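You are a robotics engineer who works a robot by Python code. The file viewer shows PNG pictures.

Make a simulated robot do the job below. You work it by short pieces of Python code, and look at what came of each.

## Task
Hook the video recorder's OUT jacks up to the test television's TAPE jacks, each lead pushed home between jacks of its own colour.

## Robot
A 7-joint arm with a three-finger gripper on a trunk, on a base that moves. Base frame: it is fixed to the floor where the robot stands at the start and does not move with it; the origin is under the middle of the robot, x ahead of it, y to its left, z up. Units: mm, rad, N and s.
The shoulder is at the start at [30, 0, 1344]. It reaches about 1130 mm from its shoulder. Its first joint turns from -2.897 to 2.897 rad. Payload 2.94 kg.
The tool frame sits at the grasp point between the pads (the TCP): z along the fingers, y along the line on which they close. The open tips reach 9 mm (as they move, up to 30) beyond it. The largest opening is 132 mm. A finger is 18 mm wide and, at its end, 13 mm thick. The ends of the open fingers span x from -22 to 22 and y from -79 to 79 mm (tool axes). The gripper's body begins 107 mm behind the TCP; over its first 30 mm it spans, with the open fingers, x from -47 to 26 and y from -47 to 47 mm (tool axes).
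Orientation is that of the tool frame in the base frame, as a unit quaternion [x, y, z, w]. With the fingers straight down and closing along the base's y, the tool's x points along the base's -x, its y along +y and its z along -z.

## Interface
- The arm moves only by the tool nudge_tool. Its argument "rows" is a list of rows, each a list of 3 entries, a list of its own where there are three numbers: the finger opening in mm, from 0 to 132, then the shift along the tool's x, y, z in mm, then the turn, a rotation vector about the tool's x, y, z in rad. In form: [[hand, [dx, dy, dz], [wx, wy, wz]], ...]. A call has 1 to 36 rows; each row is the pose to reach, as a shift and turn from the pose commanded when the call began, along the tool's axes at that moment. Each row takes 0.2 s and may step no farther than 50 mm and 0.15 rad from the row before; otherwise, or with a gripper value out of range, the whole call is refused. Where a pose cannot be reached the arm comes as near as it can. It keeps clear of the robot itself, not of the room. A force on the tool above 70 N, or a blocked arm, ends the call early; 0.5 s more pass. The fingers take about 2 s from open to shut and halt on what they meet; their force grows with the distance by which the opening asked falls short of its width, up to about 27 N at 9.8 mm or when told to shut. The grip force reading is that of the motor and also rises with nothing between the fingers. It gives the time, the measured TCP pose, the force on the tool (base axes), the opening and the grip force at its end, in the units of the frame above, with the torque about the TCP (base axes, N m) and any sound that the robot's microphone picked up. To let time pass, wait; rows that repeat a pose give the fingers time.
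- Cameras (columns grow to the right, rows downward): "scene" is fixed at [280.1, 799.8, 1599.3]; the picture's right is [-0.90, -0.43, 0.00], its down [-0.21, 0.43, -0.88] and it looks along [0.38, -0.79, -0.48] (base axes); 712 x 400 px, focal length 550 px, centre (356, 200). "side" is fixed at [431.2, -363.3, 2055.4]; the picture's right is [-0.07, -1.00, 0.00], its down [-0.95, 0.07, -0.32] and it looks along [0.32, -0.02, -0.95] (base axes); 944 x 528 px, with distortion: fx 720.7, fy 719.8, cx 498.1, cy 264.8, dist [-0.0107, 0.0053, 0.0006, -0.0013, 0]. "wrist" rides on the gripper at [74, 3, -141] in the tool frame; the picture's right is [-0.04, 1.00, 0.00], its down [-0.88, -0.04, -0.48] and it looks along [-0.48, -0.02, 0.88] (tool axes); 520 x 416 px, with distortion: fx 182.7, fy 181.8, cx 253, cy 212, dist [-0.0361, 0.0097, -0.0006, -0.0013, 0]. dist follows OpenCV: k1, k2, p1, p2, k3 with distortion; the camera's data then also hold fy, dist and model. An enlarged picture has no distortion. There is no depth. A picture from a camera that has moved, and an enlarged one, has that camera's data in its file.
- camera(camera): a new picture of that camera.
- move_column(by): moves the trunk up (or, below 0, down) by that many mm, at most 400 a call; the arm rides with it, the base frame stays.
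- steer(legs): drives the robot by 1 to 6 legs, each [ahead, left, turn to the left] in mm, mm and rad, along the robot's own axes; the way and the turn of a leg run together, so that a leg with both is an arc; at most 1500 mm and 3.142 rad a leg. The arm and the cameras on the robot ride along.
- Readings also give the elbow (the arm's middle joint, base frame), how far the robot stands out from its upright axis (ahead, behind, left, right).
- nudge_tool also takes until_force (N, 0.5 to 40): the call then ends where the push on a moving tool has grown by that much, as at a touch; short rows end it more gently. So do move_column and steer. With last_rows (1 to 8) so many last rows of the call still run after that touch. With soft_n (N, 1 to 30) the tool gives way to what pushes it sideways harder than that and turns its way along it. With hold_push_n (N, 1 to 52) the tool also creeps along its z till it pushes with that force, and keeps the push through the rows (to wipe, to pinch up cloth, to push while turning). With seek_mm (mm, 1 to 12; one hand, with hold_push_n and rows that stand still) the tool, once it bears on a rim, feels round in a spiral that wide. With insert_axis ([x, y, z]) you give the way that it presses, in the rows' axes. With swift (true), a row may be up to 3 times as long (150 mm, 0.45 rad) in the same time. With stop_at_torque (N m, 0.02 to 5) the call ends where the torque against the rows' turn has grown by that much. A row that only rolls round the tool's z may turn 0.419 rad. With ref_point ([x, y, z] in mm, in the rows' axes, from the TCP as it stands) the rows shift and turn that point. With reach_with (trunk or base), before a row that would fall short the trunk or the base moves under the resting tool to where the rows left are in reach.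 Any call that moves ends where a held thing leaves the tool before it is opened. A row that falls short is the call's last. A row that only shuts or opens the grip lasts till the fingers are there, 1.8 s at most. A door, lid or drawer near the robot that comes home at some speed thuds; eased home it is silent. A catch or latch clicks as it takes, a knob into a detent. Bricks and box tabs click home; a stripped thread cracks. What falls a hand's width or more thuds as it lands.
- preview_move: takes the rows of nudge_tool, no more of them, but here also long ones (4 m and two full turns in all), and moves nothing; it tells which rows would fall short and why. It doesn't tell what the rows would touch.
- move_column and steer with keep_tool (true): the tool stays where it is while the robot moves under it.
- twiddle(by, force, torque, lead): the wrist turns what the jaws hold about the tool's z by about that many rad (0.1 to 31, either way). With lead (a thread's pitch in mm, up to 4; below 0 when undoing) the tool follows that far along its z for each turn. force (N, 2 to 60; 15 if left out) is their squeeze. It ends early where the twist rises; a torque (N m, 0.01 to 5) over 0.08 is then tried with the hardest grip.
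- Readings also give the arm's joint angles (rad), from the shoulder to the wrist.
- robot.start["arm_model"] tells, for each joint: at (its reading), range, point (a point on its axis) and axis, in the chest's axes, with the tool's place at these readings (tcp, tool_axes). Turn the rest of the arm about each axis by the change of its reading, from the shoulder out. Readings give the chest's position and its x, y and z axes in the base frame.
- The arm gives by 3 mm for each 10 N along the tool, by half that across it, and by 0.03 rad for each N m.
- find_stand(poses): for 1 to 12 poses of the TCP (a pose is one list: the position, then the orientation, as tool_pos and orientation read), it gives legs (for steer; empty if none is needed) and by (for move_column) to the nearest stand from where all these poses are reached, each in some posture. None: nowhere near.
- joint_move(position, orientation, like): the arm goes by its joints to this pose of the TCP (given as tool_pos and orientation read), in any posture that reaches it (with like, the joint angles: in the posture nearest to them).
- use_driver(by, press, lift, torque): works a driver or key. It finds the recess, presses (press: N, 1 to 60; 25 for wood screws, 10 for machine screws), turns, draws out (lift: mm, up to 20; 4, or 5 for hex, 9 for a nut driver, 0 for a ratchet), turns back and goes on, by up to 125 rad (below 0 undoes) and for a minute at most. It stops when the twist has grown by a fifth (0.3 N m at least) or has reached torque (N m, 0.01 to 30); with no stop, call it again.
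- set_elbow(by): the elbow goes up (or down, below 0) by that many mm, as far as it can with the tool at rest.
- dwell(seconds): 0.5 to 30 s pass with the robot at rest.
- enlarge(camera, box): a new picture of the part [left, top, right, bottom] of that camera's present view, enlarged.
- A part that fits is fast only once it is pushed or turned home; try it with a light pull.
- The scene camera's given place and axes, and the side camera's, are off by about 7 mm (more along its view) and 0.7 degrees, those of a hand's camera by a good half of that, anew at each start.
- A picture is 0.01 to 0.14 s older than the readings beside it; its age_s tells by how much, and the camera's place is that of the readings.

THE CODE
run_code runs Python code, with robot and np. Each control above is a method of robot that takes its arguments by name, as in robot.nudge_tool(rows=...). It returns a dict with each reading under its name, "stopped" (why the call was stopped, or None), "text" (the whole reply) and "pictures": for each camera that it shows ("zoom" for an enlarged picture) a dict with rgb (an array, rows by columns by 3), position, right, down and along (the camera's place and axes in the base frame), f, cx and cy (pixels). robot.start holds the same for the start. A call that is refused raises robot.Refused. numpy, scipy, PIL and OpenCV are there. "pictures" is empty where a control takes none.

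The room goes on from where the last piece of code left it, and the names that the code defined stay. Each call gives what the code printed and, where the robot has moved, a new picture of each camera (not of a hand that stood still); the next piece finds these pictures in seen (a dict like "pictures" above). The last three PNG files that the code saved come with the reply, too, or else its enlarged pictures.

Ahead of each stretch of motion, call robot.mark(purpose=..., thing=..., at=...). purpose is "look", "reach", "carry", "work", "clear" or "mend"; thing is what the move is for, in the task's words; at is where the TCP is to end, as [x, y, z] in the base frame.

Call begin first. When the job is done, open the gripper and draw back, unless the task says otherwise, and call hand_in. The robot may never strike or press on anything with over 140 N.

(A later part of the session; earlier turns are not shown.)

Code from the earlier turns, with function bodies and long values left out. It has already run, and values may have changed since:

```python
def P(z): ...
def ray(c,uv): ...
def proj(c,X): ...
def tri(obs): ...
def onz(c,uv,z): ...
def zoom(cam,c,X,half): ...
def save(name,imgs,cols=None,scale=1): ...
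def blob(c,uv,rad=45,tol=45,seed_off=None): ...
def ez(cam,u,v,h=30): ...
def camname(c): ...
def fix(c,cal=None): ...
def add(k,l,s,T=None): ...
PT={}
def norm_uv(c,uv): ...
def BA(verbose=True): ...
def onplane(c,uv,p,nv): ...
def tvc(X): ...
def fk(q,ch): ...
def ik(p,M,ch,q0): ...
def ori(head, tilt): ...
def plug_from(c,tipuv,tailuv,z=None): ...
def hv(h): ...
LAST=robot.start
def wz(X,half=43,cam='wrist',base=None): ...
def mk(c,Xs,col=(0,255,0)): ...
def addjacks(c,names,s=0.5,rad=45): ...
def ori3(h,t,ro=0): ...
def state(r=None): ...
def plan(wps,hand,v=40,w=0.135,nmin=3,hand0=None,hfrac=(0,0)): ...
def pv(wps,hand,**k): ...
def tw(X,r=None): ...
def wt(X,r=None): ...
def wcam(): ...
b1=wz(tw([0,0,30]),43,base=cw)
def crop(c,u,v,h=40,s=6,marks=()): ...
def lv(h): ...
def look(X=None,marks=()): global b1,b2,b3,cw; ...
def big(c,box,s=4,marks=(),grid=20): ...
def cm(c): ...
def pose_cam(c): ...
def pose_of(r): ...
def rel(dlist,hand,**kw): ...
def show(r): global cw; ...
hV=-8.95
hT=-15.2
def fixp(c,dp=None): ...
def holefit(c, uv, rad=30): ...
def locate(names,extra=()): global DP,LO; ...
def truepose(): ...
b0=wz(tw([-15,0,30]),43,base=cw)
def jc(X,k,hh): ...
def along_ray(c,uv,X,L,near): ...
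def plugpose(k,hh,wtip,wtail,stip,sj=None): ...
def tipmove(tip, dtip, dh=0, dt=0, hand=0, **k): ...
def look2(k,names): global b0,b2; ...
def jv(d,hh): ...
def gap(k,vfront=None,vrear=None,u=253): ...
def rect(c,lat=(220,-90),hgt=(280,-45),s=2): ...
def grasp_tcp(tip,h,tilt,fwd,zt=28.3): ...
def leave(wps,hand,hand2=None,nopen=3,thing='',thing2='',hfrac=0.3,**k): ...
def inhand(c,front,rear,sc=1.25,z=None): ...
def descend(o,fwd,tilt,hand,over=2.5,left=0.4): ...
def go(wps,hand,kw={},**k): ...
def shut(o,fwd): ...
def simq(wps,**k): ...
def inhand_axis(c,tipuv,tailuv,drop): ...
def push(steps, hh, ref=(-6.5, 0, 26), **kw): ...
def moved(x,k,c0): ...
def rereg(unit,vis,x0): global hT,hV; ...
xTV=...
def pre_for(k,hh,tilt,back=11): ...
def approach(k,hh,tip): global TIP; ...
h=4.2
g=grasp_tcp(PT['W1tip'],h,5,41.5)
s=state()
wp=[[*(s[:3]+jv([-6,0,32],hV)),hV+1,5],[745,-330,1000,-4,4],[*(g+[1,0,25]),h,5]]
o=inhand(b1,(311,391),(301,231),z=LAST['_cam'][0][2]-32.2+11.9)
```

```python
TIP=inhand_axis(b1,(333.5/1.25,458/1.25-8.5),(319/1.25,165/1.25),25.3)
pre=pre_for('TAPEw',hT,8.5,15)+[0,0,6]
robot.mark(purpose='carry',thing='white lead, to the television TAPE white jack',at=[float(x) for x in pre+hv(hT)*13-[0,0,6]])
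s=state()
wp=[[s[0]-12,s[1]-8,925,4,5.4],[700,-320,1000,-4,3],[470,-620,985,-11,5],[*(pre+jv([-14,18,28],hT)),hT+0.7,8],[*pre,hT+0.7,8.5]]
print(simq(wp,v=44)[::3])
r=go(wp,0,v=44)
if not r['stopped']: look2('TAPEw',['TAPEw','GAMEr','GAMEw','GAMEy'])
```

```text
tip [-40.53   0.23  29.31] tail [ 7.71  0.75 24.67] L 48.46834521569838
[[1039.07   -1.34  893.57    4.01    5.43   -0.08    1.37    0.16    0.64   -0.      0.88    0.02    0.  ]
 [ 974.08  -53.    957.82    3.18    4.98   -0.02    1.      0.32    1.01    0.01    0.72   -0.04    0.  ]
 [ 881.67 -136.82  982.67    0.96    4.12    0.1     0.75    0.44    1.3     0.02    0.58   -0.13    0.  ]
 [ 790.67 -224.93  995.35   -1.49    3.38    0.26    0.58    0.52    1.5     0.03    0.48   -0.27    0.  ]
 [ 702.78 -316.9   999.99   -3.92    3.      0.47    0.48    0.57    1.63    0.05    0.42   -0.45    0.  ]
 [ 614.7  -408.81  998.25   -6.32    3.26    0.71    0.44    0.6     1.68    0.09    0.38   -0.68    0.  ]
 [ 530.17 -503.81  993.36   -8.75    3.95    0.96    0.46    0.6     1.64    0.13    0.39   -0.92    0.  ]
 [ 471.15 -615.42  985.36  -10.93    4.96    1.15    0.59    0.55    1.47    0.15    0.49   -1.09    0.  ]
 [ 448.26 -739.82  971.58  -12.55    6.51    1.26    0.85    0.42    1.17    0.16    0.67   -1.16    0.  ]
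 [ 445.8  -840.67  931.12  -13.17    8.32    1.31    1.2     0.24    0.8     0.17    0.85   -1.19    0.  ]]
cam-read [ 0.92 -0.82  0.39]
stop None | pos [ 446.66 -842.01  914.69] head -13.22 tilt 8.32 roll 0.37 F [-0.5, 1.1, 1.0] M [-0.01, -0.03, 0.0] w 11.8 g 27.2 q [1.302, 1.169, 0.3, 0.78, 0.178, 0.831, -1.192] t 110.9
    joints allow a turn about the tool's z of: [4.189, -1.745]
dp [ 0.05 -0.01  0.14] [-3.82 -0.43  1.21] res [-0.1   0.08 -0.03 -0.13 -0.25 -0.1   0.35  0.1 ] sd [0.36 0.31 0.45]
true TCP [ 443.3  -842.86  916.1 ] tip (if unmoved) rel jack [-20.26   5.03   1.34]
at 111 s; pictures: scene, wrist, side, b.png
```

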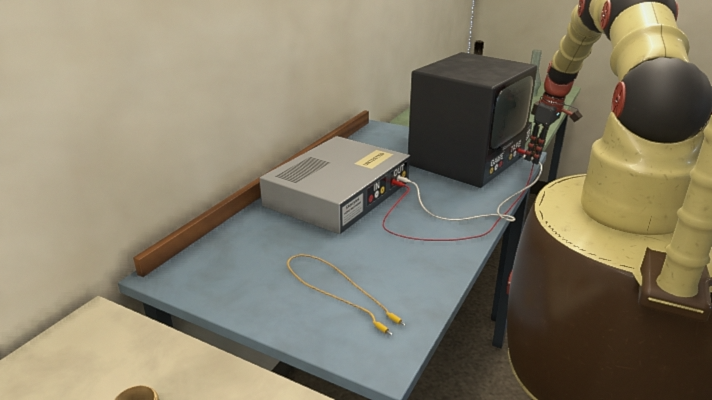

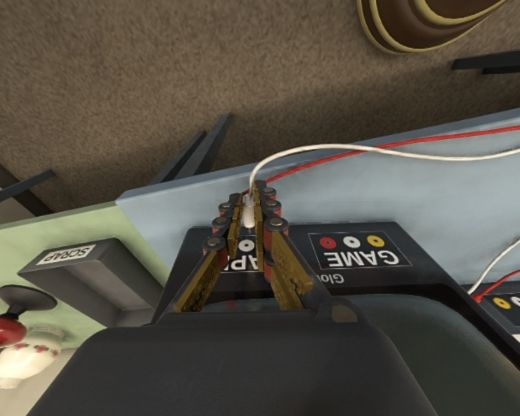

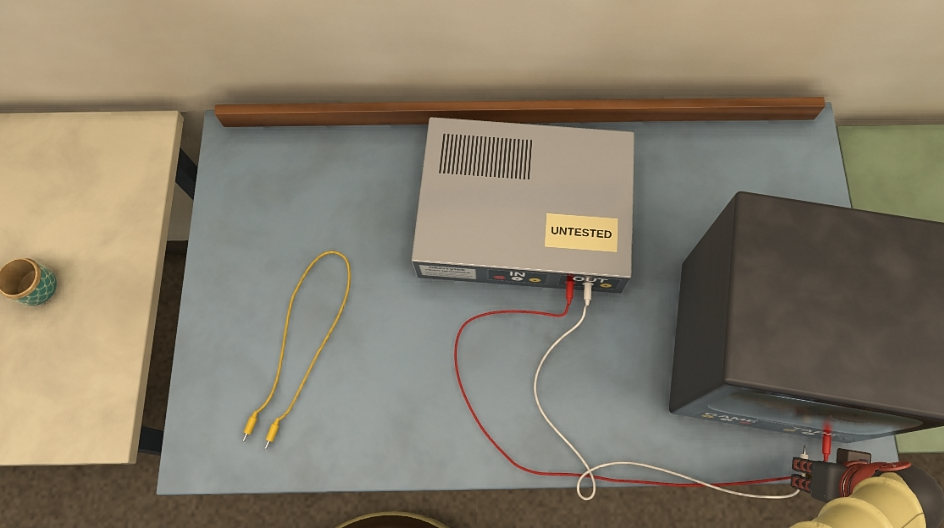

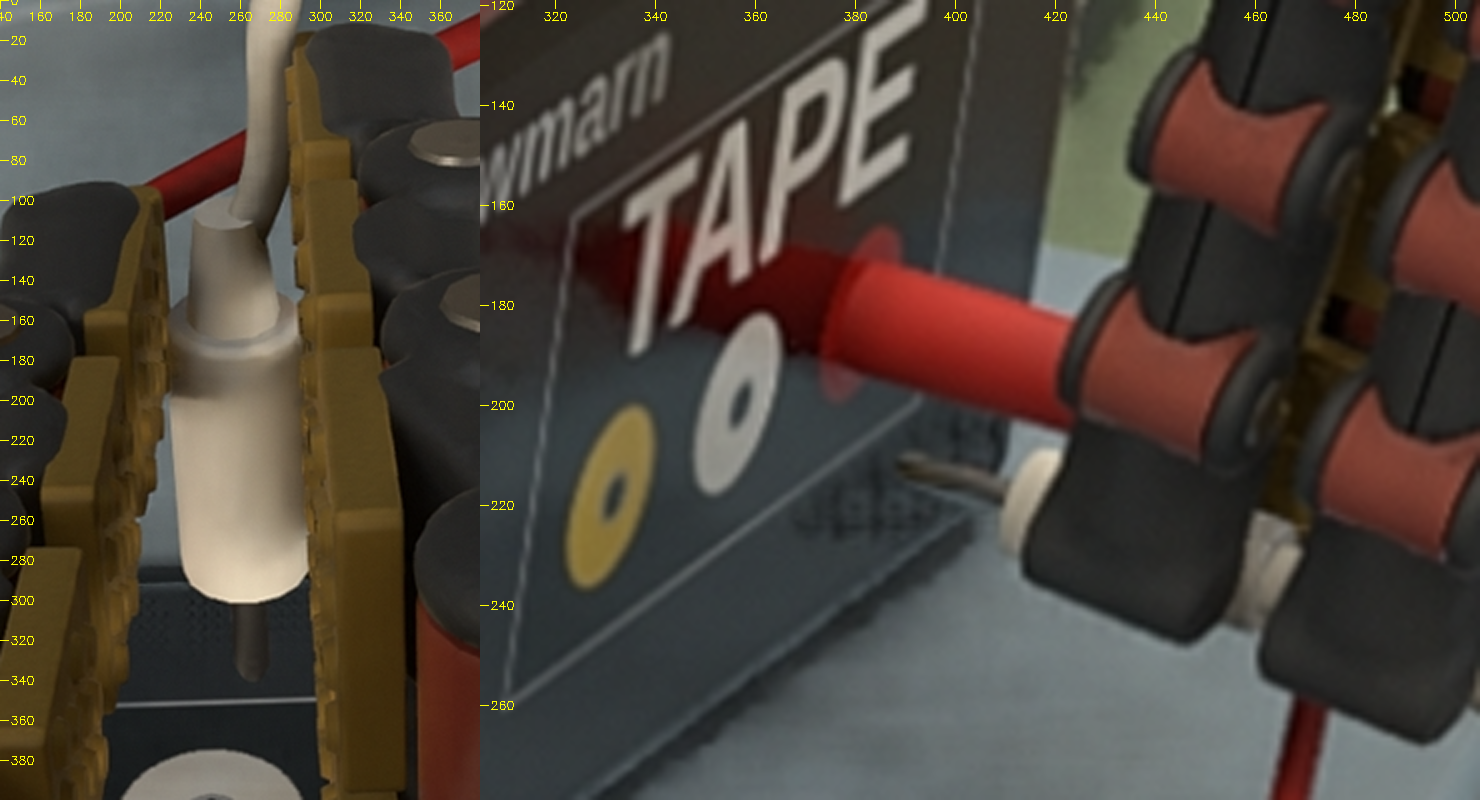

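```python
tip,a=plugpose('TAPEw',hT,(266,332.5),(254,107),(391,211.5),('TAPEw',(356.7,199.6)))
def approach(k,hh,tip,back=2.5):
    global TIP
    p,M=truepose(); tip=(tip+p+M@TIP)/2; TIP=M.T@(tip-p)
    d=PT[k]-hv(hh)*back-tip
    return rel([d*0.15,d*0.45,d*0.75,d*0.93,d],0)
r=approach('TAPEw',hT,tip)
look2('TAPEw',['GAMEr','GAMEw','GAMEy'])
```

```text
off [-0.85  0.26] err [0.11 0.11] tip rel jack (fwd,left,up) [-19.51   4.94   0.83] head 0.20 pitch 2.54 tip in tool [-42.79   0.12  30.08]
cam-read [-1.19 -0.59  0.35]
stop None | pos [ 463.31 -854.    912.47] head -13.17 tilt 8.34 roll 0.43 F [-0.8, 0.1, -0.2] M [0.0, -0.01, 0.01] w 11.8 g 27.0 q [1.286, 1.25, 0.218, 0.742, 0.171, 0.867, -1.166] t 112.5
    joints allow a turn about the tool's z of: [4.014, -1.745]
dp [ 0.04 -0.01  0.15] [-2.38  0.28  0.75] res [-0.13  0.11 -0.14 -0.04  0.26 -0.1 ] sd [0.8  0.32 0.81]
true TCP [ 460.33 -854.01  913.4 ] tip (if unmoved) rel jack [-0.66 -1.61 -1.59]
at 113 s; pictures: scene, wrist, side, b.png
```

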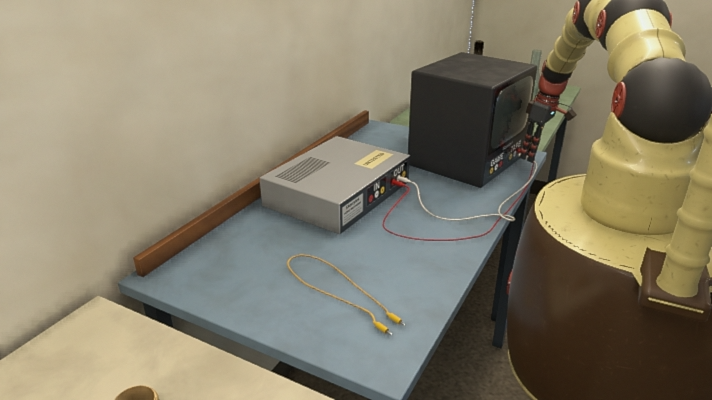

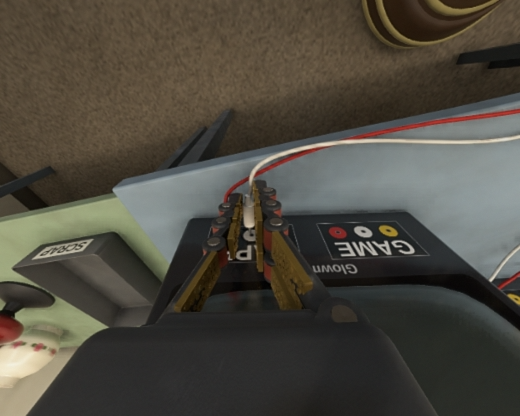

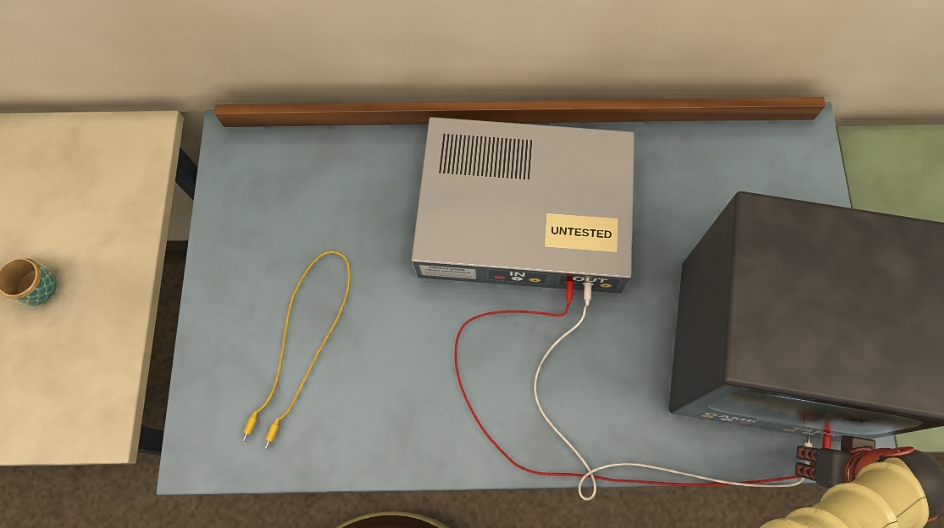

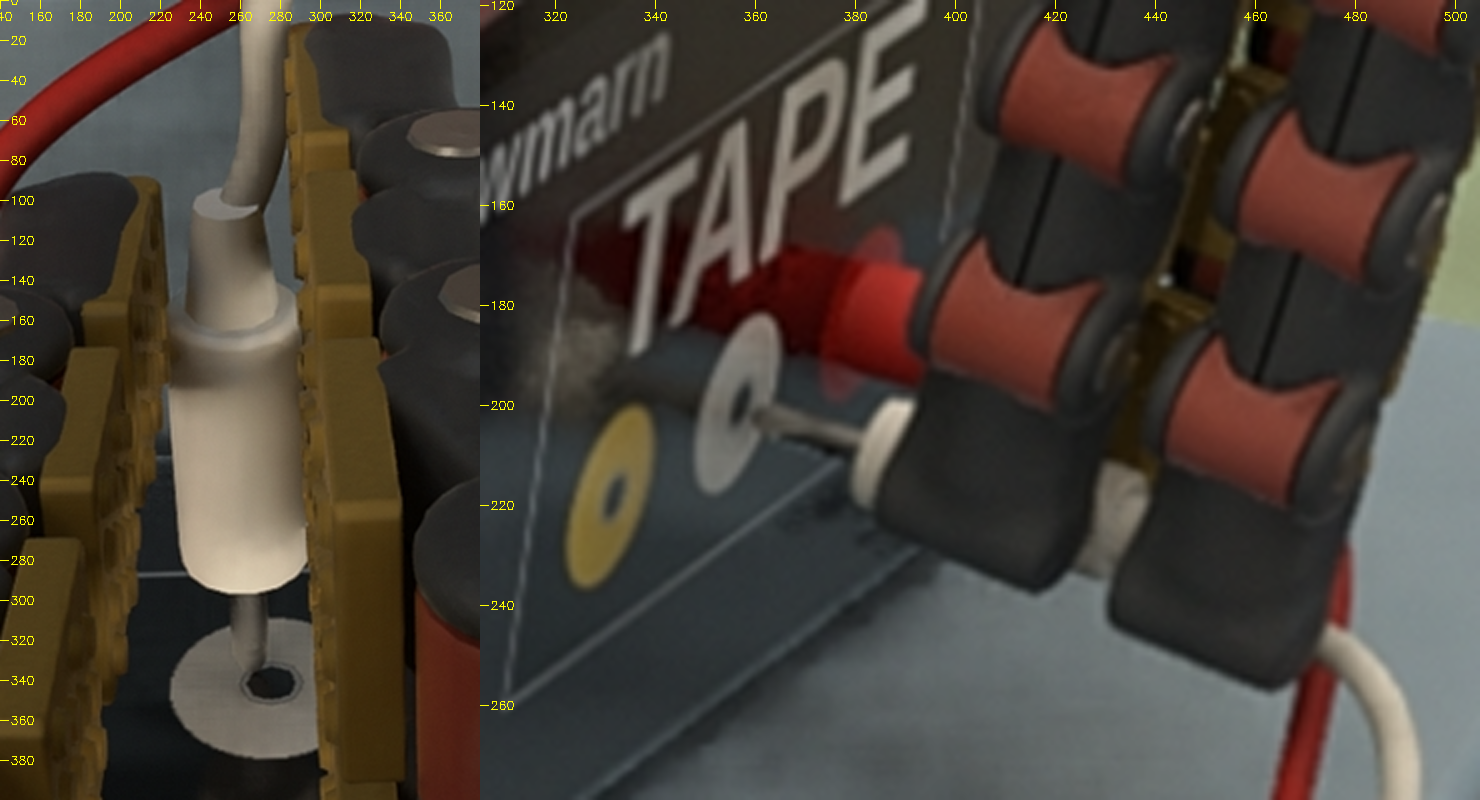

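```python
locate(['GAMEr','GAMEw','GAMEy'],extra=[(PT['TAPEw'],b0,np.array([275.8,341.3]))]);
tip,a=plugpose('TAPEw',hT,(264.7,328),(252.5,102),(362,202.5),('TAPEw',(356.7,199.6)))
e=jc(tip,'TAPEw',hT); d=jv([0,-e[1],-e[2]],hT)
r=rel([d*0.6,d],0)
look2('TAPEw',['GAMEr','GAMEw','GAMEy'])
```

```text
dp [-0.04  0.01  0.17] [-2.6   0.15  1.19] res [-0.1   0.14  0.09 -0.12 -0.14 -0.08  0.14  0.03] sd [0.36 0.24 0.43]
off [-0.85  0.26] err [0.11 0.11] tip rel jack (fwd,left,up) [-0.58 -2.01 -1.57] head 0.35 pitch 2.28 tip in tool [-42.65  -0.03  30.22]
cam-read [-0.17  0.27 -0.89]
stop None | pos [ 462.02 -851.77  913.56] head -13.20 tilt 8.30 roll 0.37 F [-0.4, -0.1, -0.4] M [-0.01, 0.0, 0.0] w 11.8 g 27.3 q [1.286, 1.239, 0.223, 0.75, 0.173, 0.862, -1.168] t 113.4
    joints allow a turn about the tool's z of: [4.014, -1.745]
dp [ 0.09 -0.03  0.13] [-2.19 -0.44  1.63] res [-0.22  0.03 -0.11  0.06  0.31 -0.11] sd [0.79 0.32 0.81]
true TCP [ 459.74 -852.07  914.75] tip (if unmoved) rel jack [-1.73  0.02 -0.3 ]
at 113 s; pictures: scene, wrist, side, b.png
```

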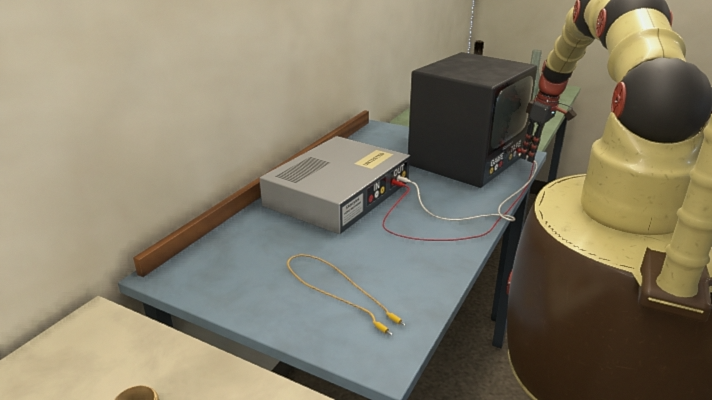

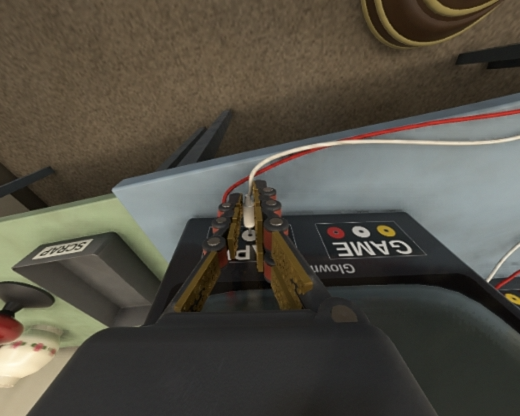

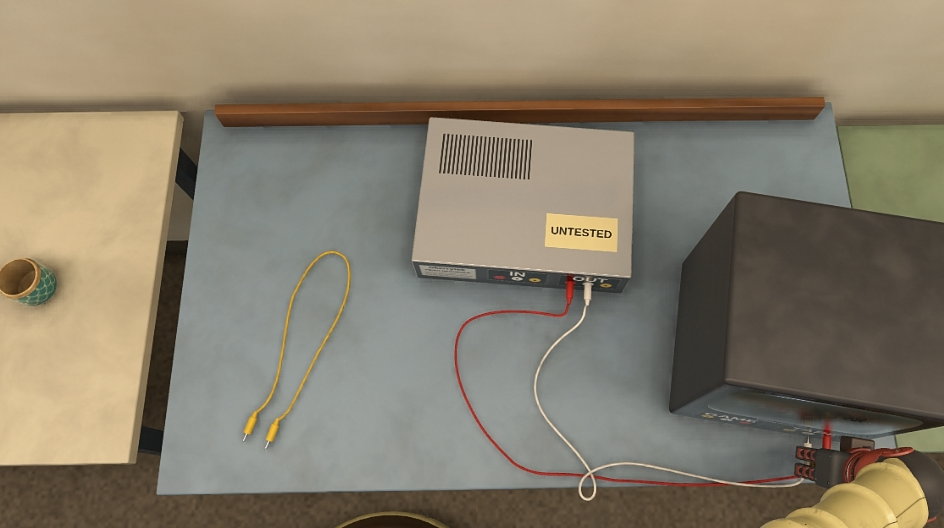

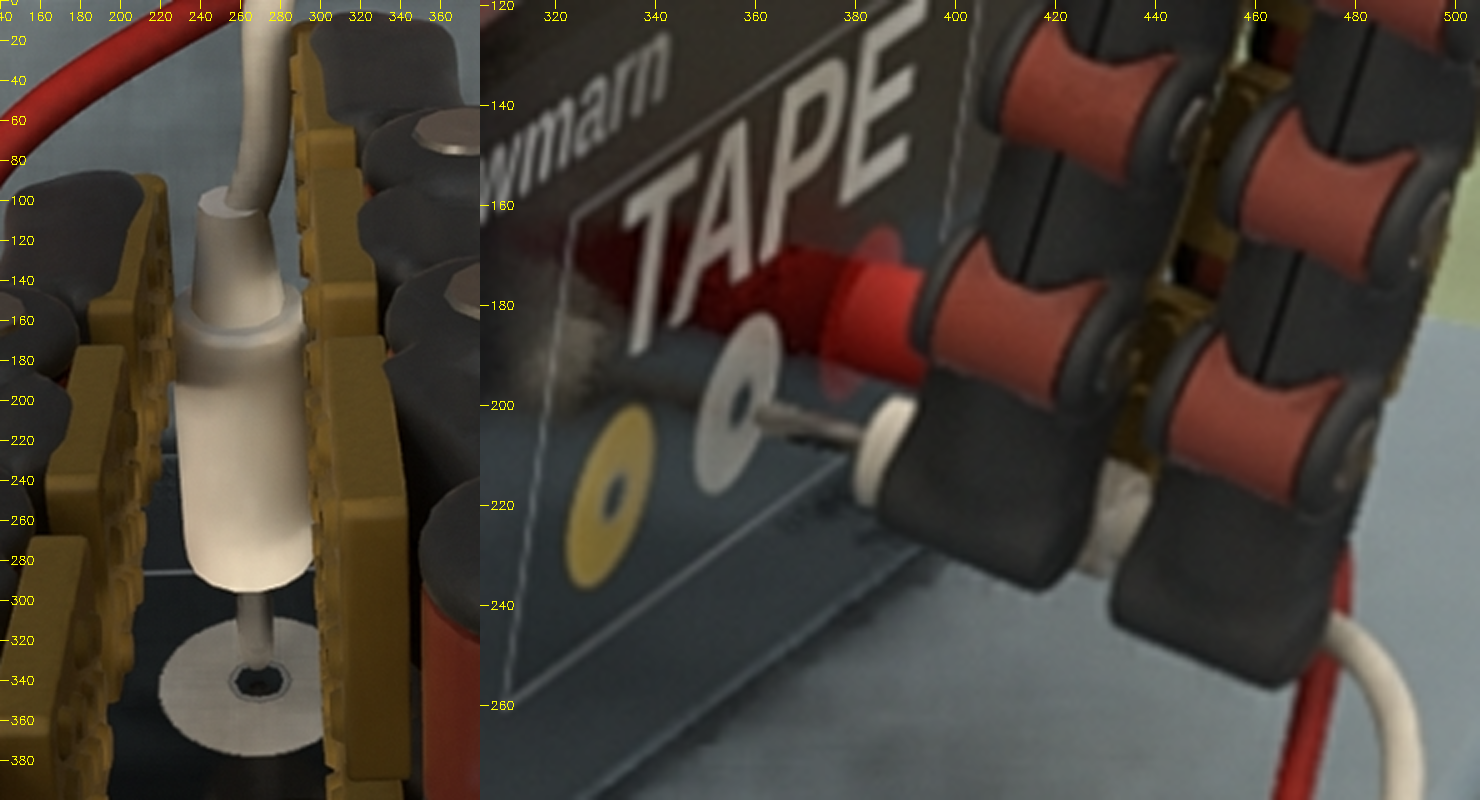

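```python
robot.mark(purpose='work',thing='white lead, push home in the television TAPE white jack',at=[float(x) for x in state()[:3]+hv(hT)*15])
r=push([(x,0.2,0.3+0.04*x,float(np.clip((x-8)*0.17,0,2.6))) for x in (1.5,3.5,6,9,12,15,18,20.5,22.5,24,25)],hT,ref=(-33,0,29),until_force=25)
try: look2('TAPEw',['GAMEr','GAMEw','GAMEy'])
except Exception as ex: print(ex)
```

```text
cam-read [ 0.57 -0.22  0.88]
stop None | pos [ 478.89 -856.31  914.74] head -13.41 tilt 10.17 roll 0.54 F [-17.9, 4.3, 1.4] M [0.09, 0.4, -0.01] w 11.8 g 26.6 q [1.272, 1.271, 0.208, 0.716, 0.204, 0.871, -1.169] t 115.8
    joints allow a turn about the tool's z of: [4.189, -1.745]
    heard: snap
dp [0.08 0.01 0.13] [-4.26  1.34 -0.82] res [-0.06 -0.16 -0.22  0.02  0.29  0.05] sd [0.76 0.29 0.79]
true TCP [ 474.91 -855.08  914.36] tip (if unmoved) rel jack [14.45  0.68  0.83]
at 116 s; pictures: scene, wrist, side, b.png
```

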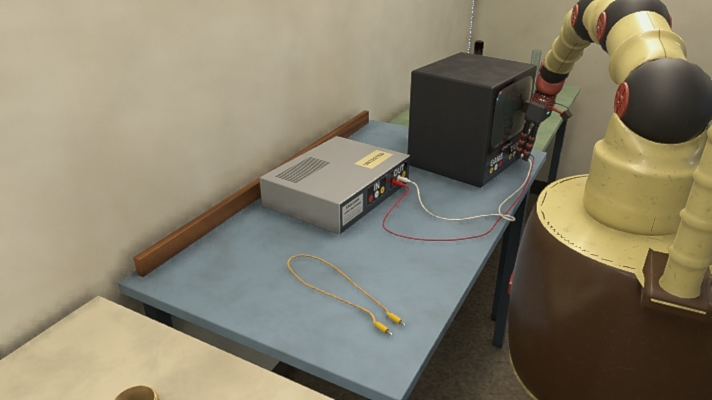

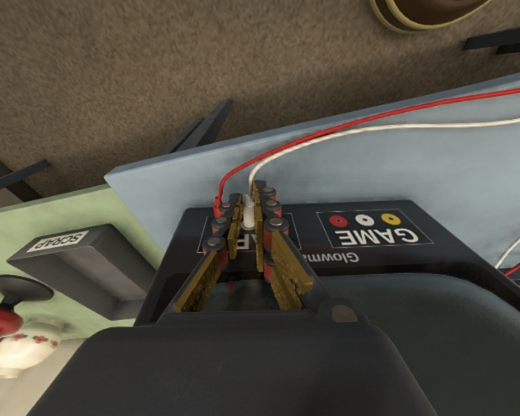

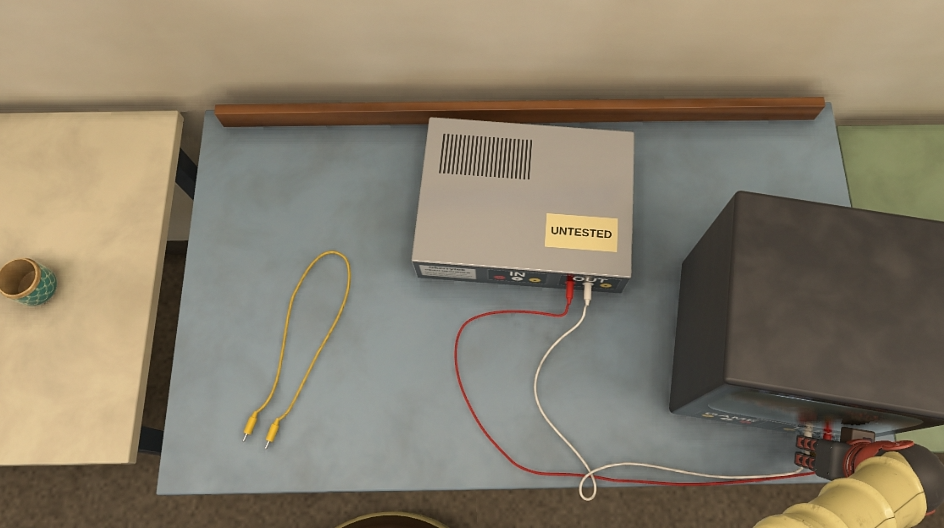

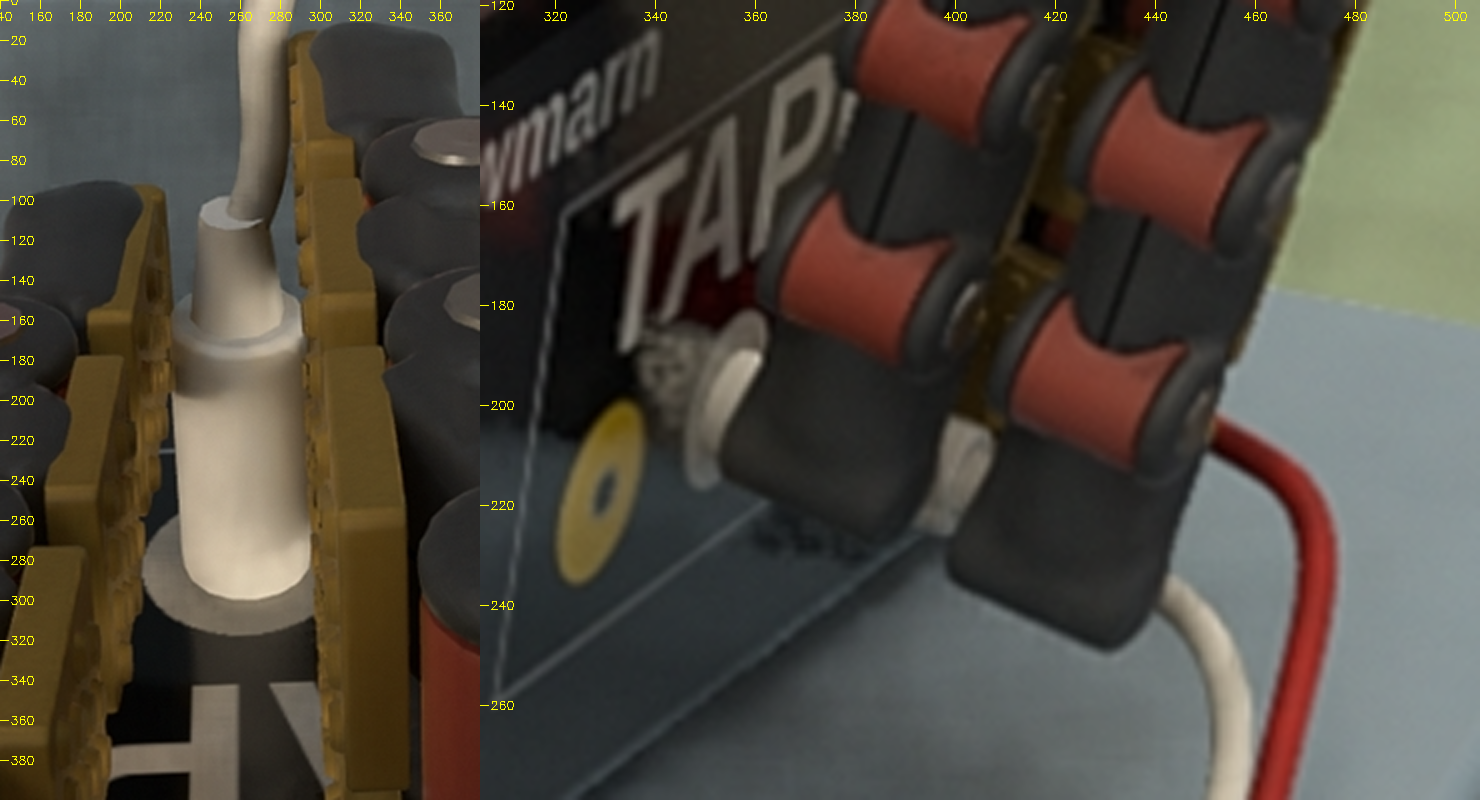

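```python
robot.mark(purpose='work',thing='white lead, light pull to check',at=[float(x) for x in state()[:3]])
r=rel([-hv(hT)*x for x in (4,8,10,10.6)],0)
xTV=rereg('TV',{'scene':['TAPEy','GAMEr','GAMEw','GAMEy'],'side':['GAMEr','GAMEw','GAMEy']},xTV+[1,-.3,.1])
look2('TAPEw',['GAMEr','GAMEw','GAMEy'])
h=158.8; g=grasp_tcp(PT['Y2tip'],h,5,42); s=state()
wp=[[*(s[:3]+jv([-12,0,32],hT)),hT,11],[460,-620,985,5,3],[640,-330,985,85,1],[*(g+[2,0,26]),h,5]]
print(simq(wp,v=44)); pv(wp,24,v=44)
```

```text
cam-read [ 0.01 -0.39 -0.65]
stop None | pos [ 478.21 -856.09  913.58] head -13.44 tilt 11.14 roll 0.24 F [4.1, -2.2, -0.6] M [-0.07, -0.04, -0.03] w 11.8 g 27.2 q [1.281, 1.244, 0.227, 0.742, 0.229, 0.841, -1.197] t 116.7
    joints allow a turn about the tool's z of: [4.189, -1.745]
shift [ 8.52 -5.5   1.5 ] res [-0.16 -0.26 -0.17 -0.18 -0.17 -0.24 -0.18 -0.48  0.31  0.38 -0.21  0.12 -0.21  0.01]
dp [ 0.08 -0.01  0.14] [-2.53  0.6   1.01] res [-0.11  0.07 -0.16 -0.11  0.28  0.01] sd [0.77 0.29 0.78]
true TCP [ 475.68 -855.69  914.26] tip (if unmoved) rel jack [14.05  0.57  1.45]
[[ 473.17 -855.64  926.91  -13.61   11.11    1.29    1.23    0.23    0.75    0.22    0.85   -1.19    0.  ]
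 [ 465.36 -847.88  951.93  -13.5    10.76    1.29    1.15    0.25    0.82    0.22    0.84   -1.2     0.  ]
 [ 462.79 -808.02  966.52  -11.08    9.1     1.28    1.01    0.32    0.97    0.2     0.77   -1.22    0.  ]
 [ 461.56 -765.95  974.09   -8.16    7.44    1.25    0.9     0.38    1.1     0.18    0.71   -1.24    0.  ]
 [ 460.79 -723.49  979.17   -4.94    5.87    1.22    0.8     0.43    1.22    0.15    0.66   -1.26    0.  ]
 [ 460.3  -680.86  982.67   -1.36    4.45    1.19    0.71    0.48    1.33    0.12    0.6    -1.27    0.  ]
 [ 460.03 -638.14  984.72    2.83    3.3     1.16    0.63    0.52    1.43    0.1     0.55   -1.3     0.  ]
 [ 462.52 -595.54  985.      8.65    2.74    1.12    0.56    0.56    1.52    0.09    0.49   -1.36    0.  ]
 [ 476.78 -557.28  985.     16.08    2.34    1.07    0.51    0.59    1.59    0.09    0.45   -1.43    0.  ]
 [ 496.94 -526.67  985.     23.59    2.03    1.      0.48    0.6     1.62    0.08    0.43   -1.49    0.  ]
 [ 519.51 -500.32  985.     31.11    1.78    0.94    0.47    0.61    1.64    0.07    0.42   -1.55    0.  ]
 [ 542.77 -476.41  985.     38.62    1.57    0.87    0.46    0.61    1.65    0.07    0.42   -1.61    0.  ]
 [ 565.63 -453.84  985.     46.14    1.41    0.81    0.46    0.62    1.65    0.06    0.42   -1.67    0.  ]
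 [ 587.17 -431.79  985.     53.66    1.27    0.75    0.46    0.62    1.65    0.05    0.42   -1.74    0.  ]
 [ 606.51 -409.61  985.     61.18    1.16    0.69    0.46    0.62    1.65    0.05    0.42   -1.8     0.  ]
 [ 622.67 -386.61  985.     68.7     1.08    0.64    0.46    0.62    1.65    0.04    0.42   -1.88    0.  ]
 [ 634.38 -362.05  985.     76.22    1.02    0.59    0.45    0.62    1.66    0.04    0.42   -1.95    0.  ]
 [ 639.87 -334.9   985.     83.74    1.      0.53    0.44    0.63    1.68    0.04    0.4    -2.03    0.  ]
 [ 639.97 -305.18  984.17   91.26    1.04    0.48    0.41    0.65    1.71    0.04    0.38   -2.12    0.  ]
 [ 639.69 -274.82  981.12   98.78    1.17    0.43    0.4     0.66    1.74    0.05    0.36   -2.2     0.  ]
 [ 638.85 -243.89  976.07  106.29    1.4     0.37    0.39    0.68    1.76    0.06    0.34   -2.28    0.  ]
 [ 637.16 -212.44  969.28  113.81    1.72    0.31    0.38    0.7     1.77    0.08    0.32   -2.37    0.  ]
 [ 634.3  -180.46  961.02  121.31    2.11    0.24    0.38    0.72    1.78    0.09    0.29   -2.45    0.  ]
 [ 629.98 -147.98  951.54  128.82    2.58    0.17    0.39    0.74    1.78    0.11    0.28   -2.53    0.  ]
 [ 623.9  -115.02  941.1   136.32    3.11    0.1     0.39    0.76    1.78    0.14    0.26   -2.61    0.  ]
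 [ 615.76  -81.6   929.96  143.82    3.69    0.02    0.4     0.78    1.77    0.16    0.24   -2.69    0.  ]
 [ 605.26  -47.72  918.38  151.31    4.33   -0.06    0.41    0.81    1.76    0.19    0.23   -2.77    0.  ]
 [ 596.81  -24.9   910.54  156.3     4.77   -0.11    0.42    0.83    1.75    0.2     0.22   -2.81    0.  ]
 [ 592.11  -13.42  906.61  158.8     5.     -0.14    0.42    0.83    1.75    0.21    0.22   -2.83    0.  ]]
29 every row is in reach
at 117 s; pictures: scene, wrist, side, c.png, b.png
```

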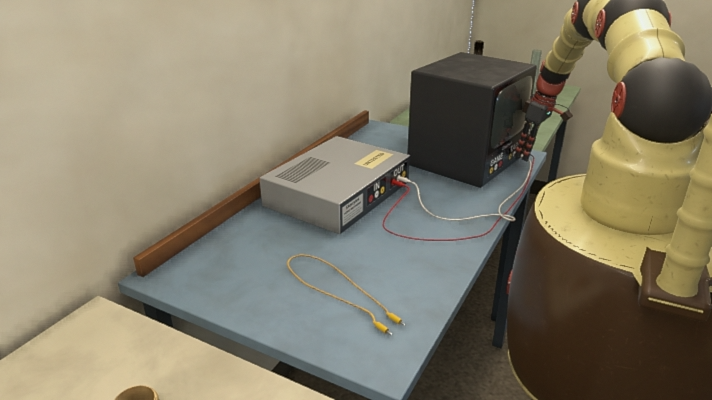

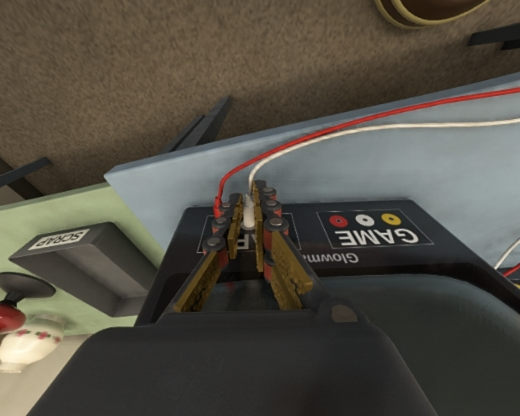

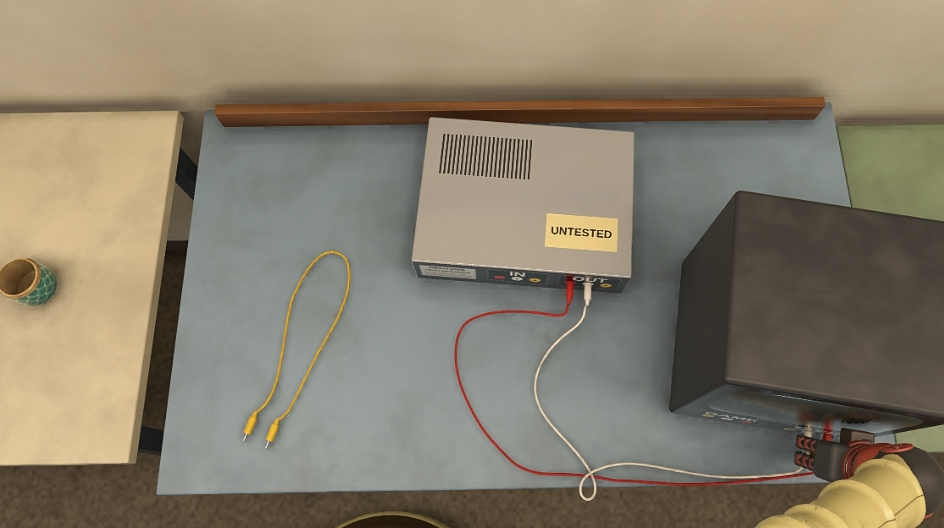

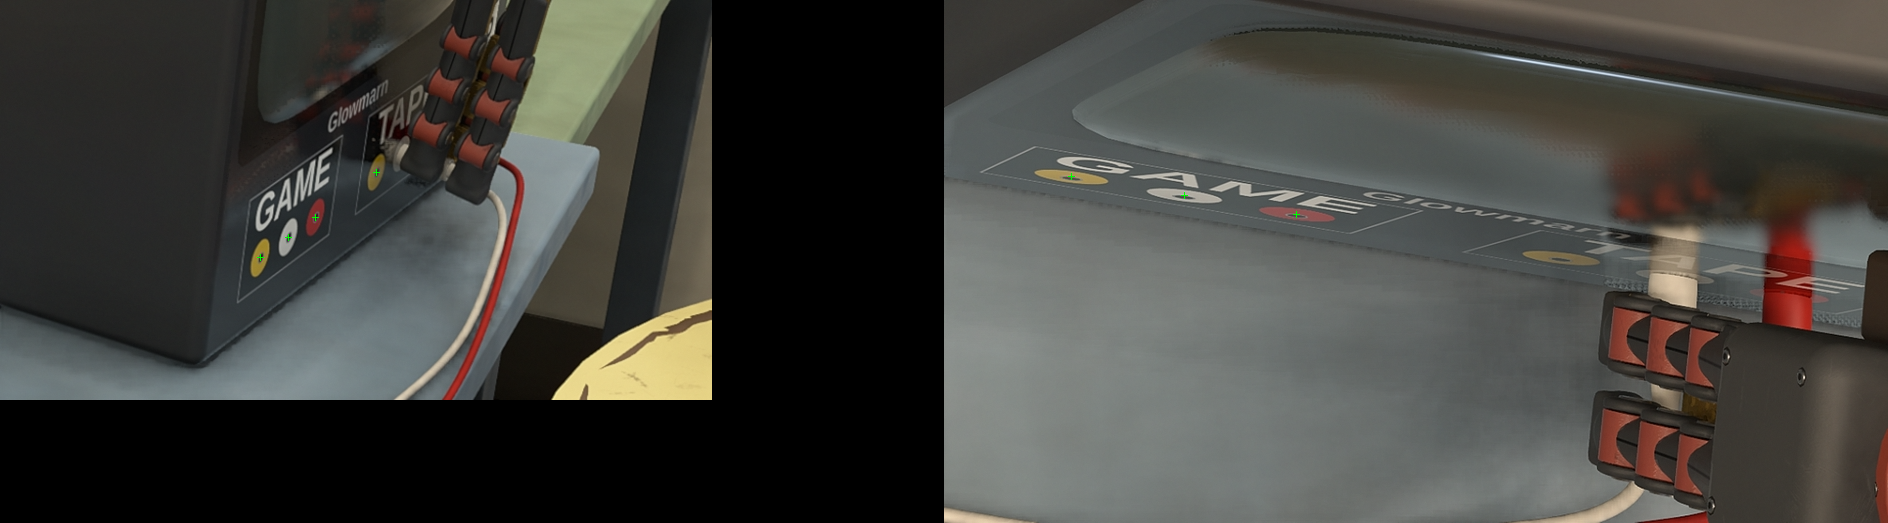

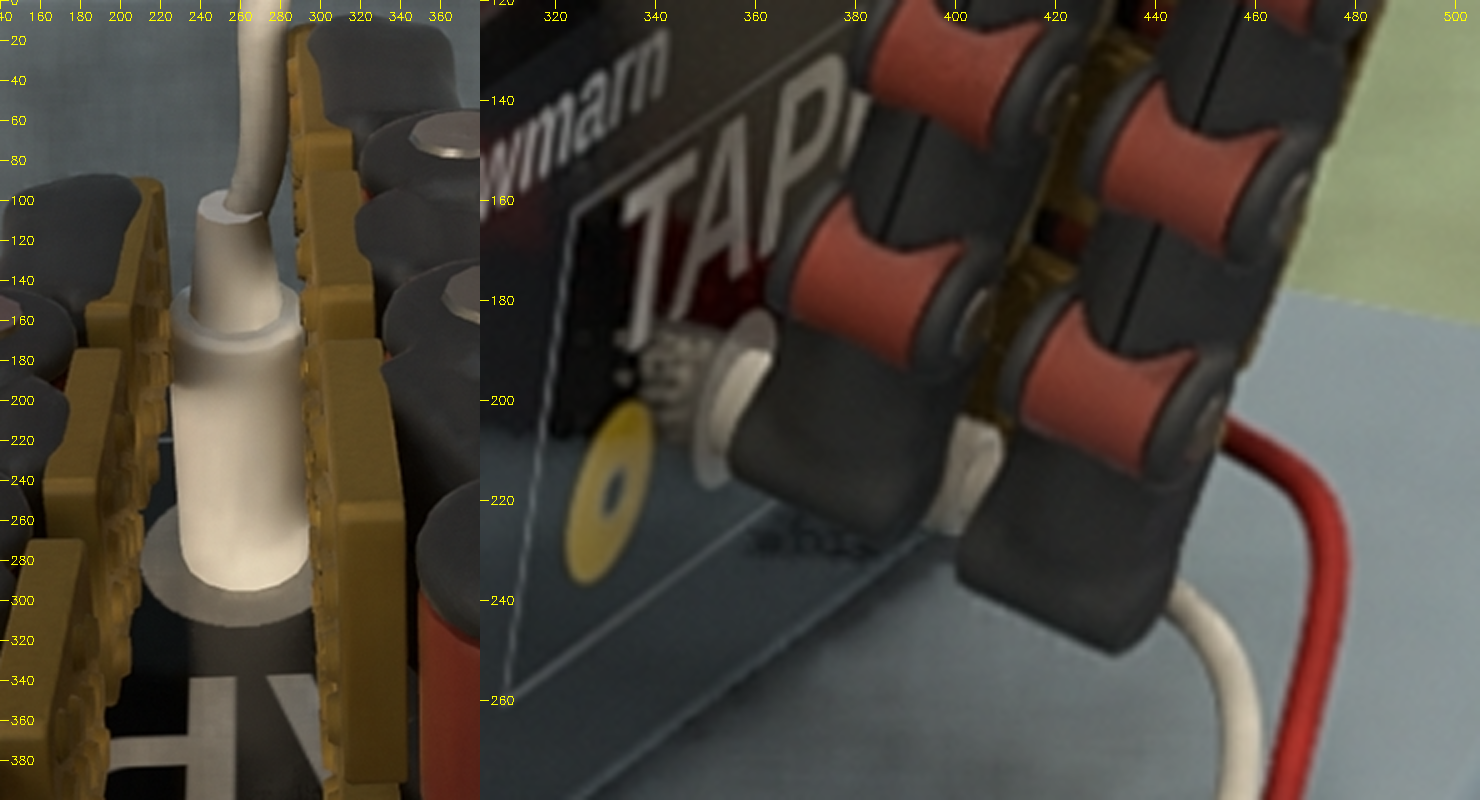

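```python
gap('TAPEw',295,175,262)
r=leave(wp,17,26,thing='white lead, television end',thing2='yellow lead, first plug',v=44)
look(tw([-8,0,35]),[PT['Y2tip']])
```

```text
front [-0.8   0.18  5.9 ]
rear [-27.92   1.43   5.9 ]
29 every row is in reach
opened 16.7 [-0.2, 0.0, 0.5] None
cam-read [-1.52 -1.18 -0.5 ]
stop None | pos [588.54 -12.09 908.65] head 158.60 tilt 5.20 roll 0.07 F [-0.9, 0.5, -0.5] M [0.0, 0.01, -0.02] w 25.6 g 0.1 q [-0.138, 0.401, 0.845, 1.761, 0.201, 0.215, -2.834] t 126.0
    joints allow a turn about the tool's z of: [6.283, -0.175]
at 126 s; pictures: scene, wrist, side, a.png
```

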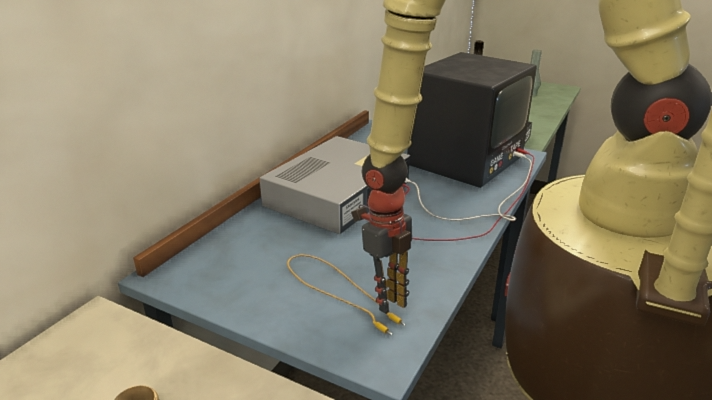

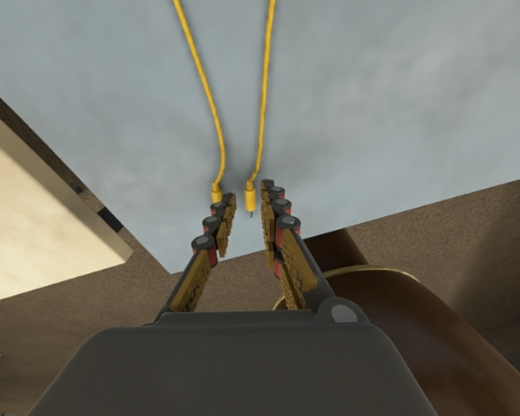

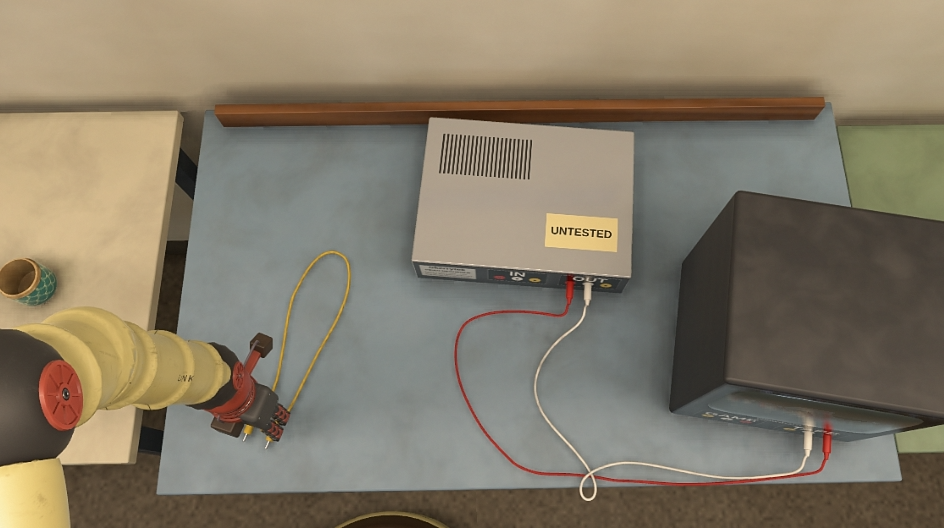

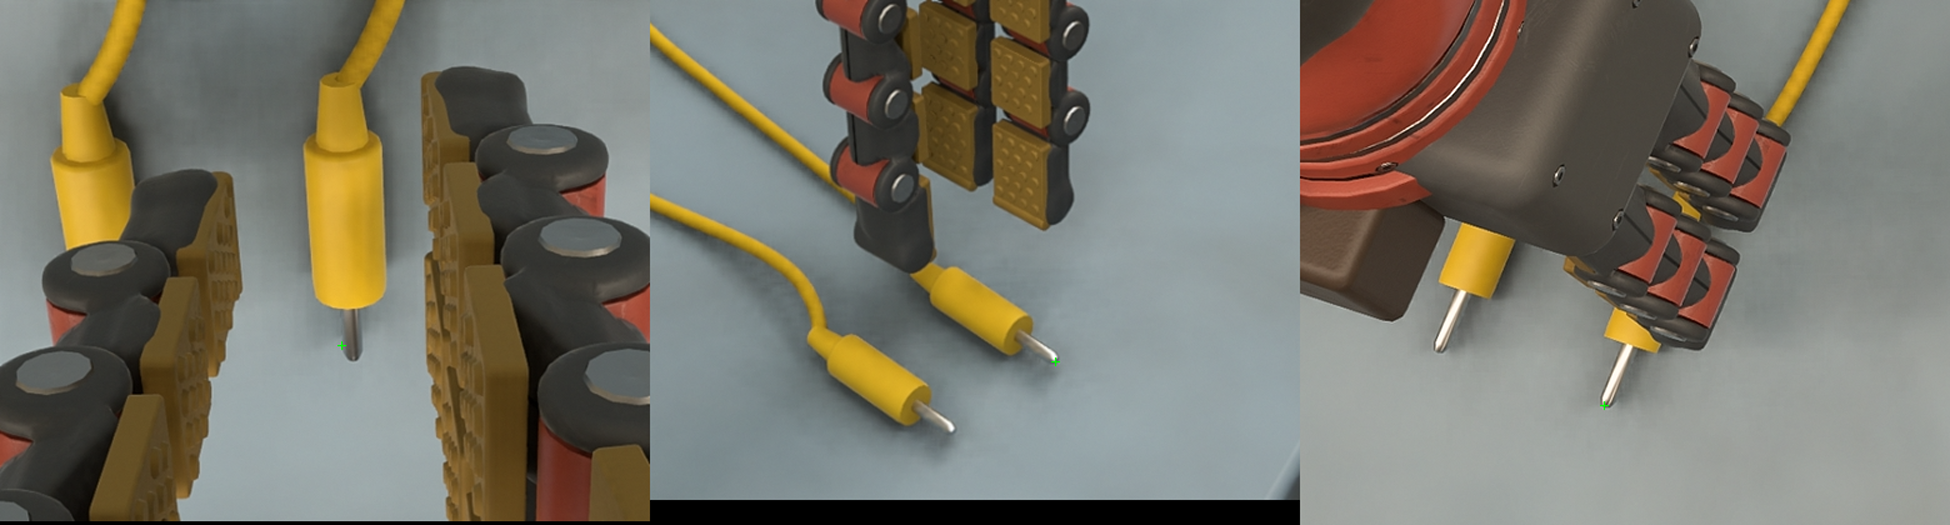

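```python
o=inhand(b1,(350,309),(343,158))
r=descend(o,27,5,26,left=0.8,over=3.5)
look(tw([-8,0,28]))
```

```text
body front fwd, left, tcp height, dhead, len [26.92  2.13 57.9  -0.5  26.5 ]
move [ -0.41  -1.27 -27.34]
cam-read [-1.58 -0.17  0.34]
stop stopped in row 11: the force on the tool changed by as much as was asked; the commanded pose now lies on the row's line, as far along as the tool got | pos [588.81 -13.89 880.87] head 158.61 tilt 4.96 roll -0.04 F [-1.1, 0.3, 1.3] M [-0.04, 0.0, -0.01] w 25.6 g 0.0 q [-0.133, 0.449, 0.885, 1.705, 0.244, 0.178, -2.882] t 128.8
    joints allow a turn about the tool's z of: [6.283, -0.175]
    stopped in row 11: the force on the tool changed by as much as was asked; the commanded pose now lies on the row's line, as far along as the tool got
at 129 s; pictures: scene, wrist, side, a.png
```

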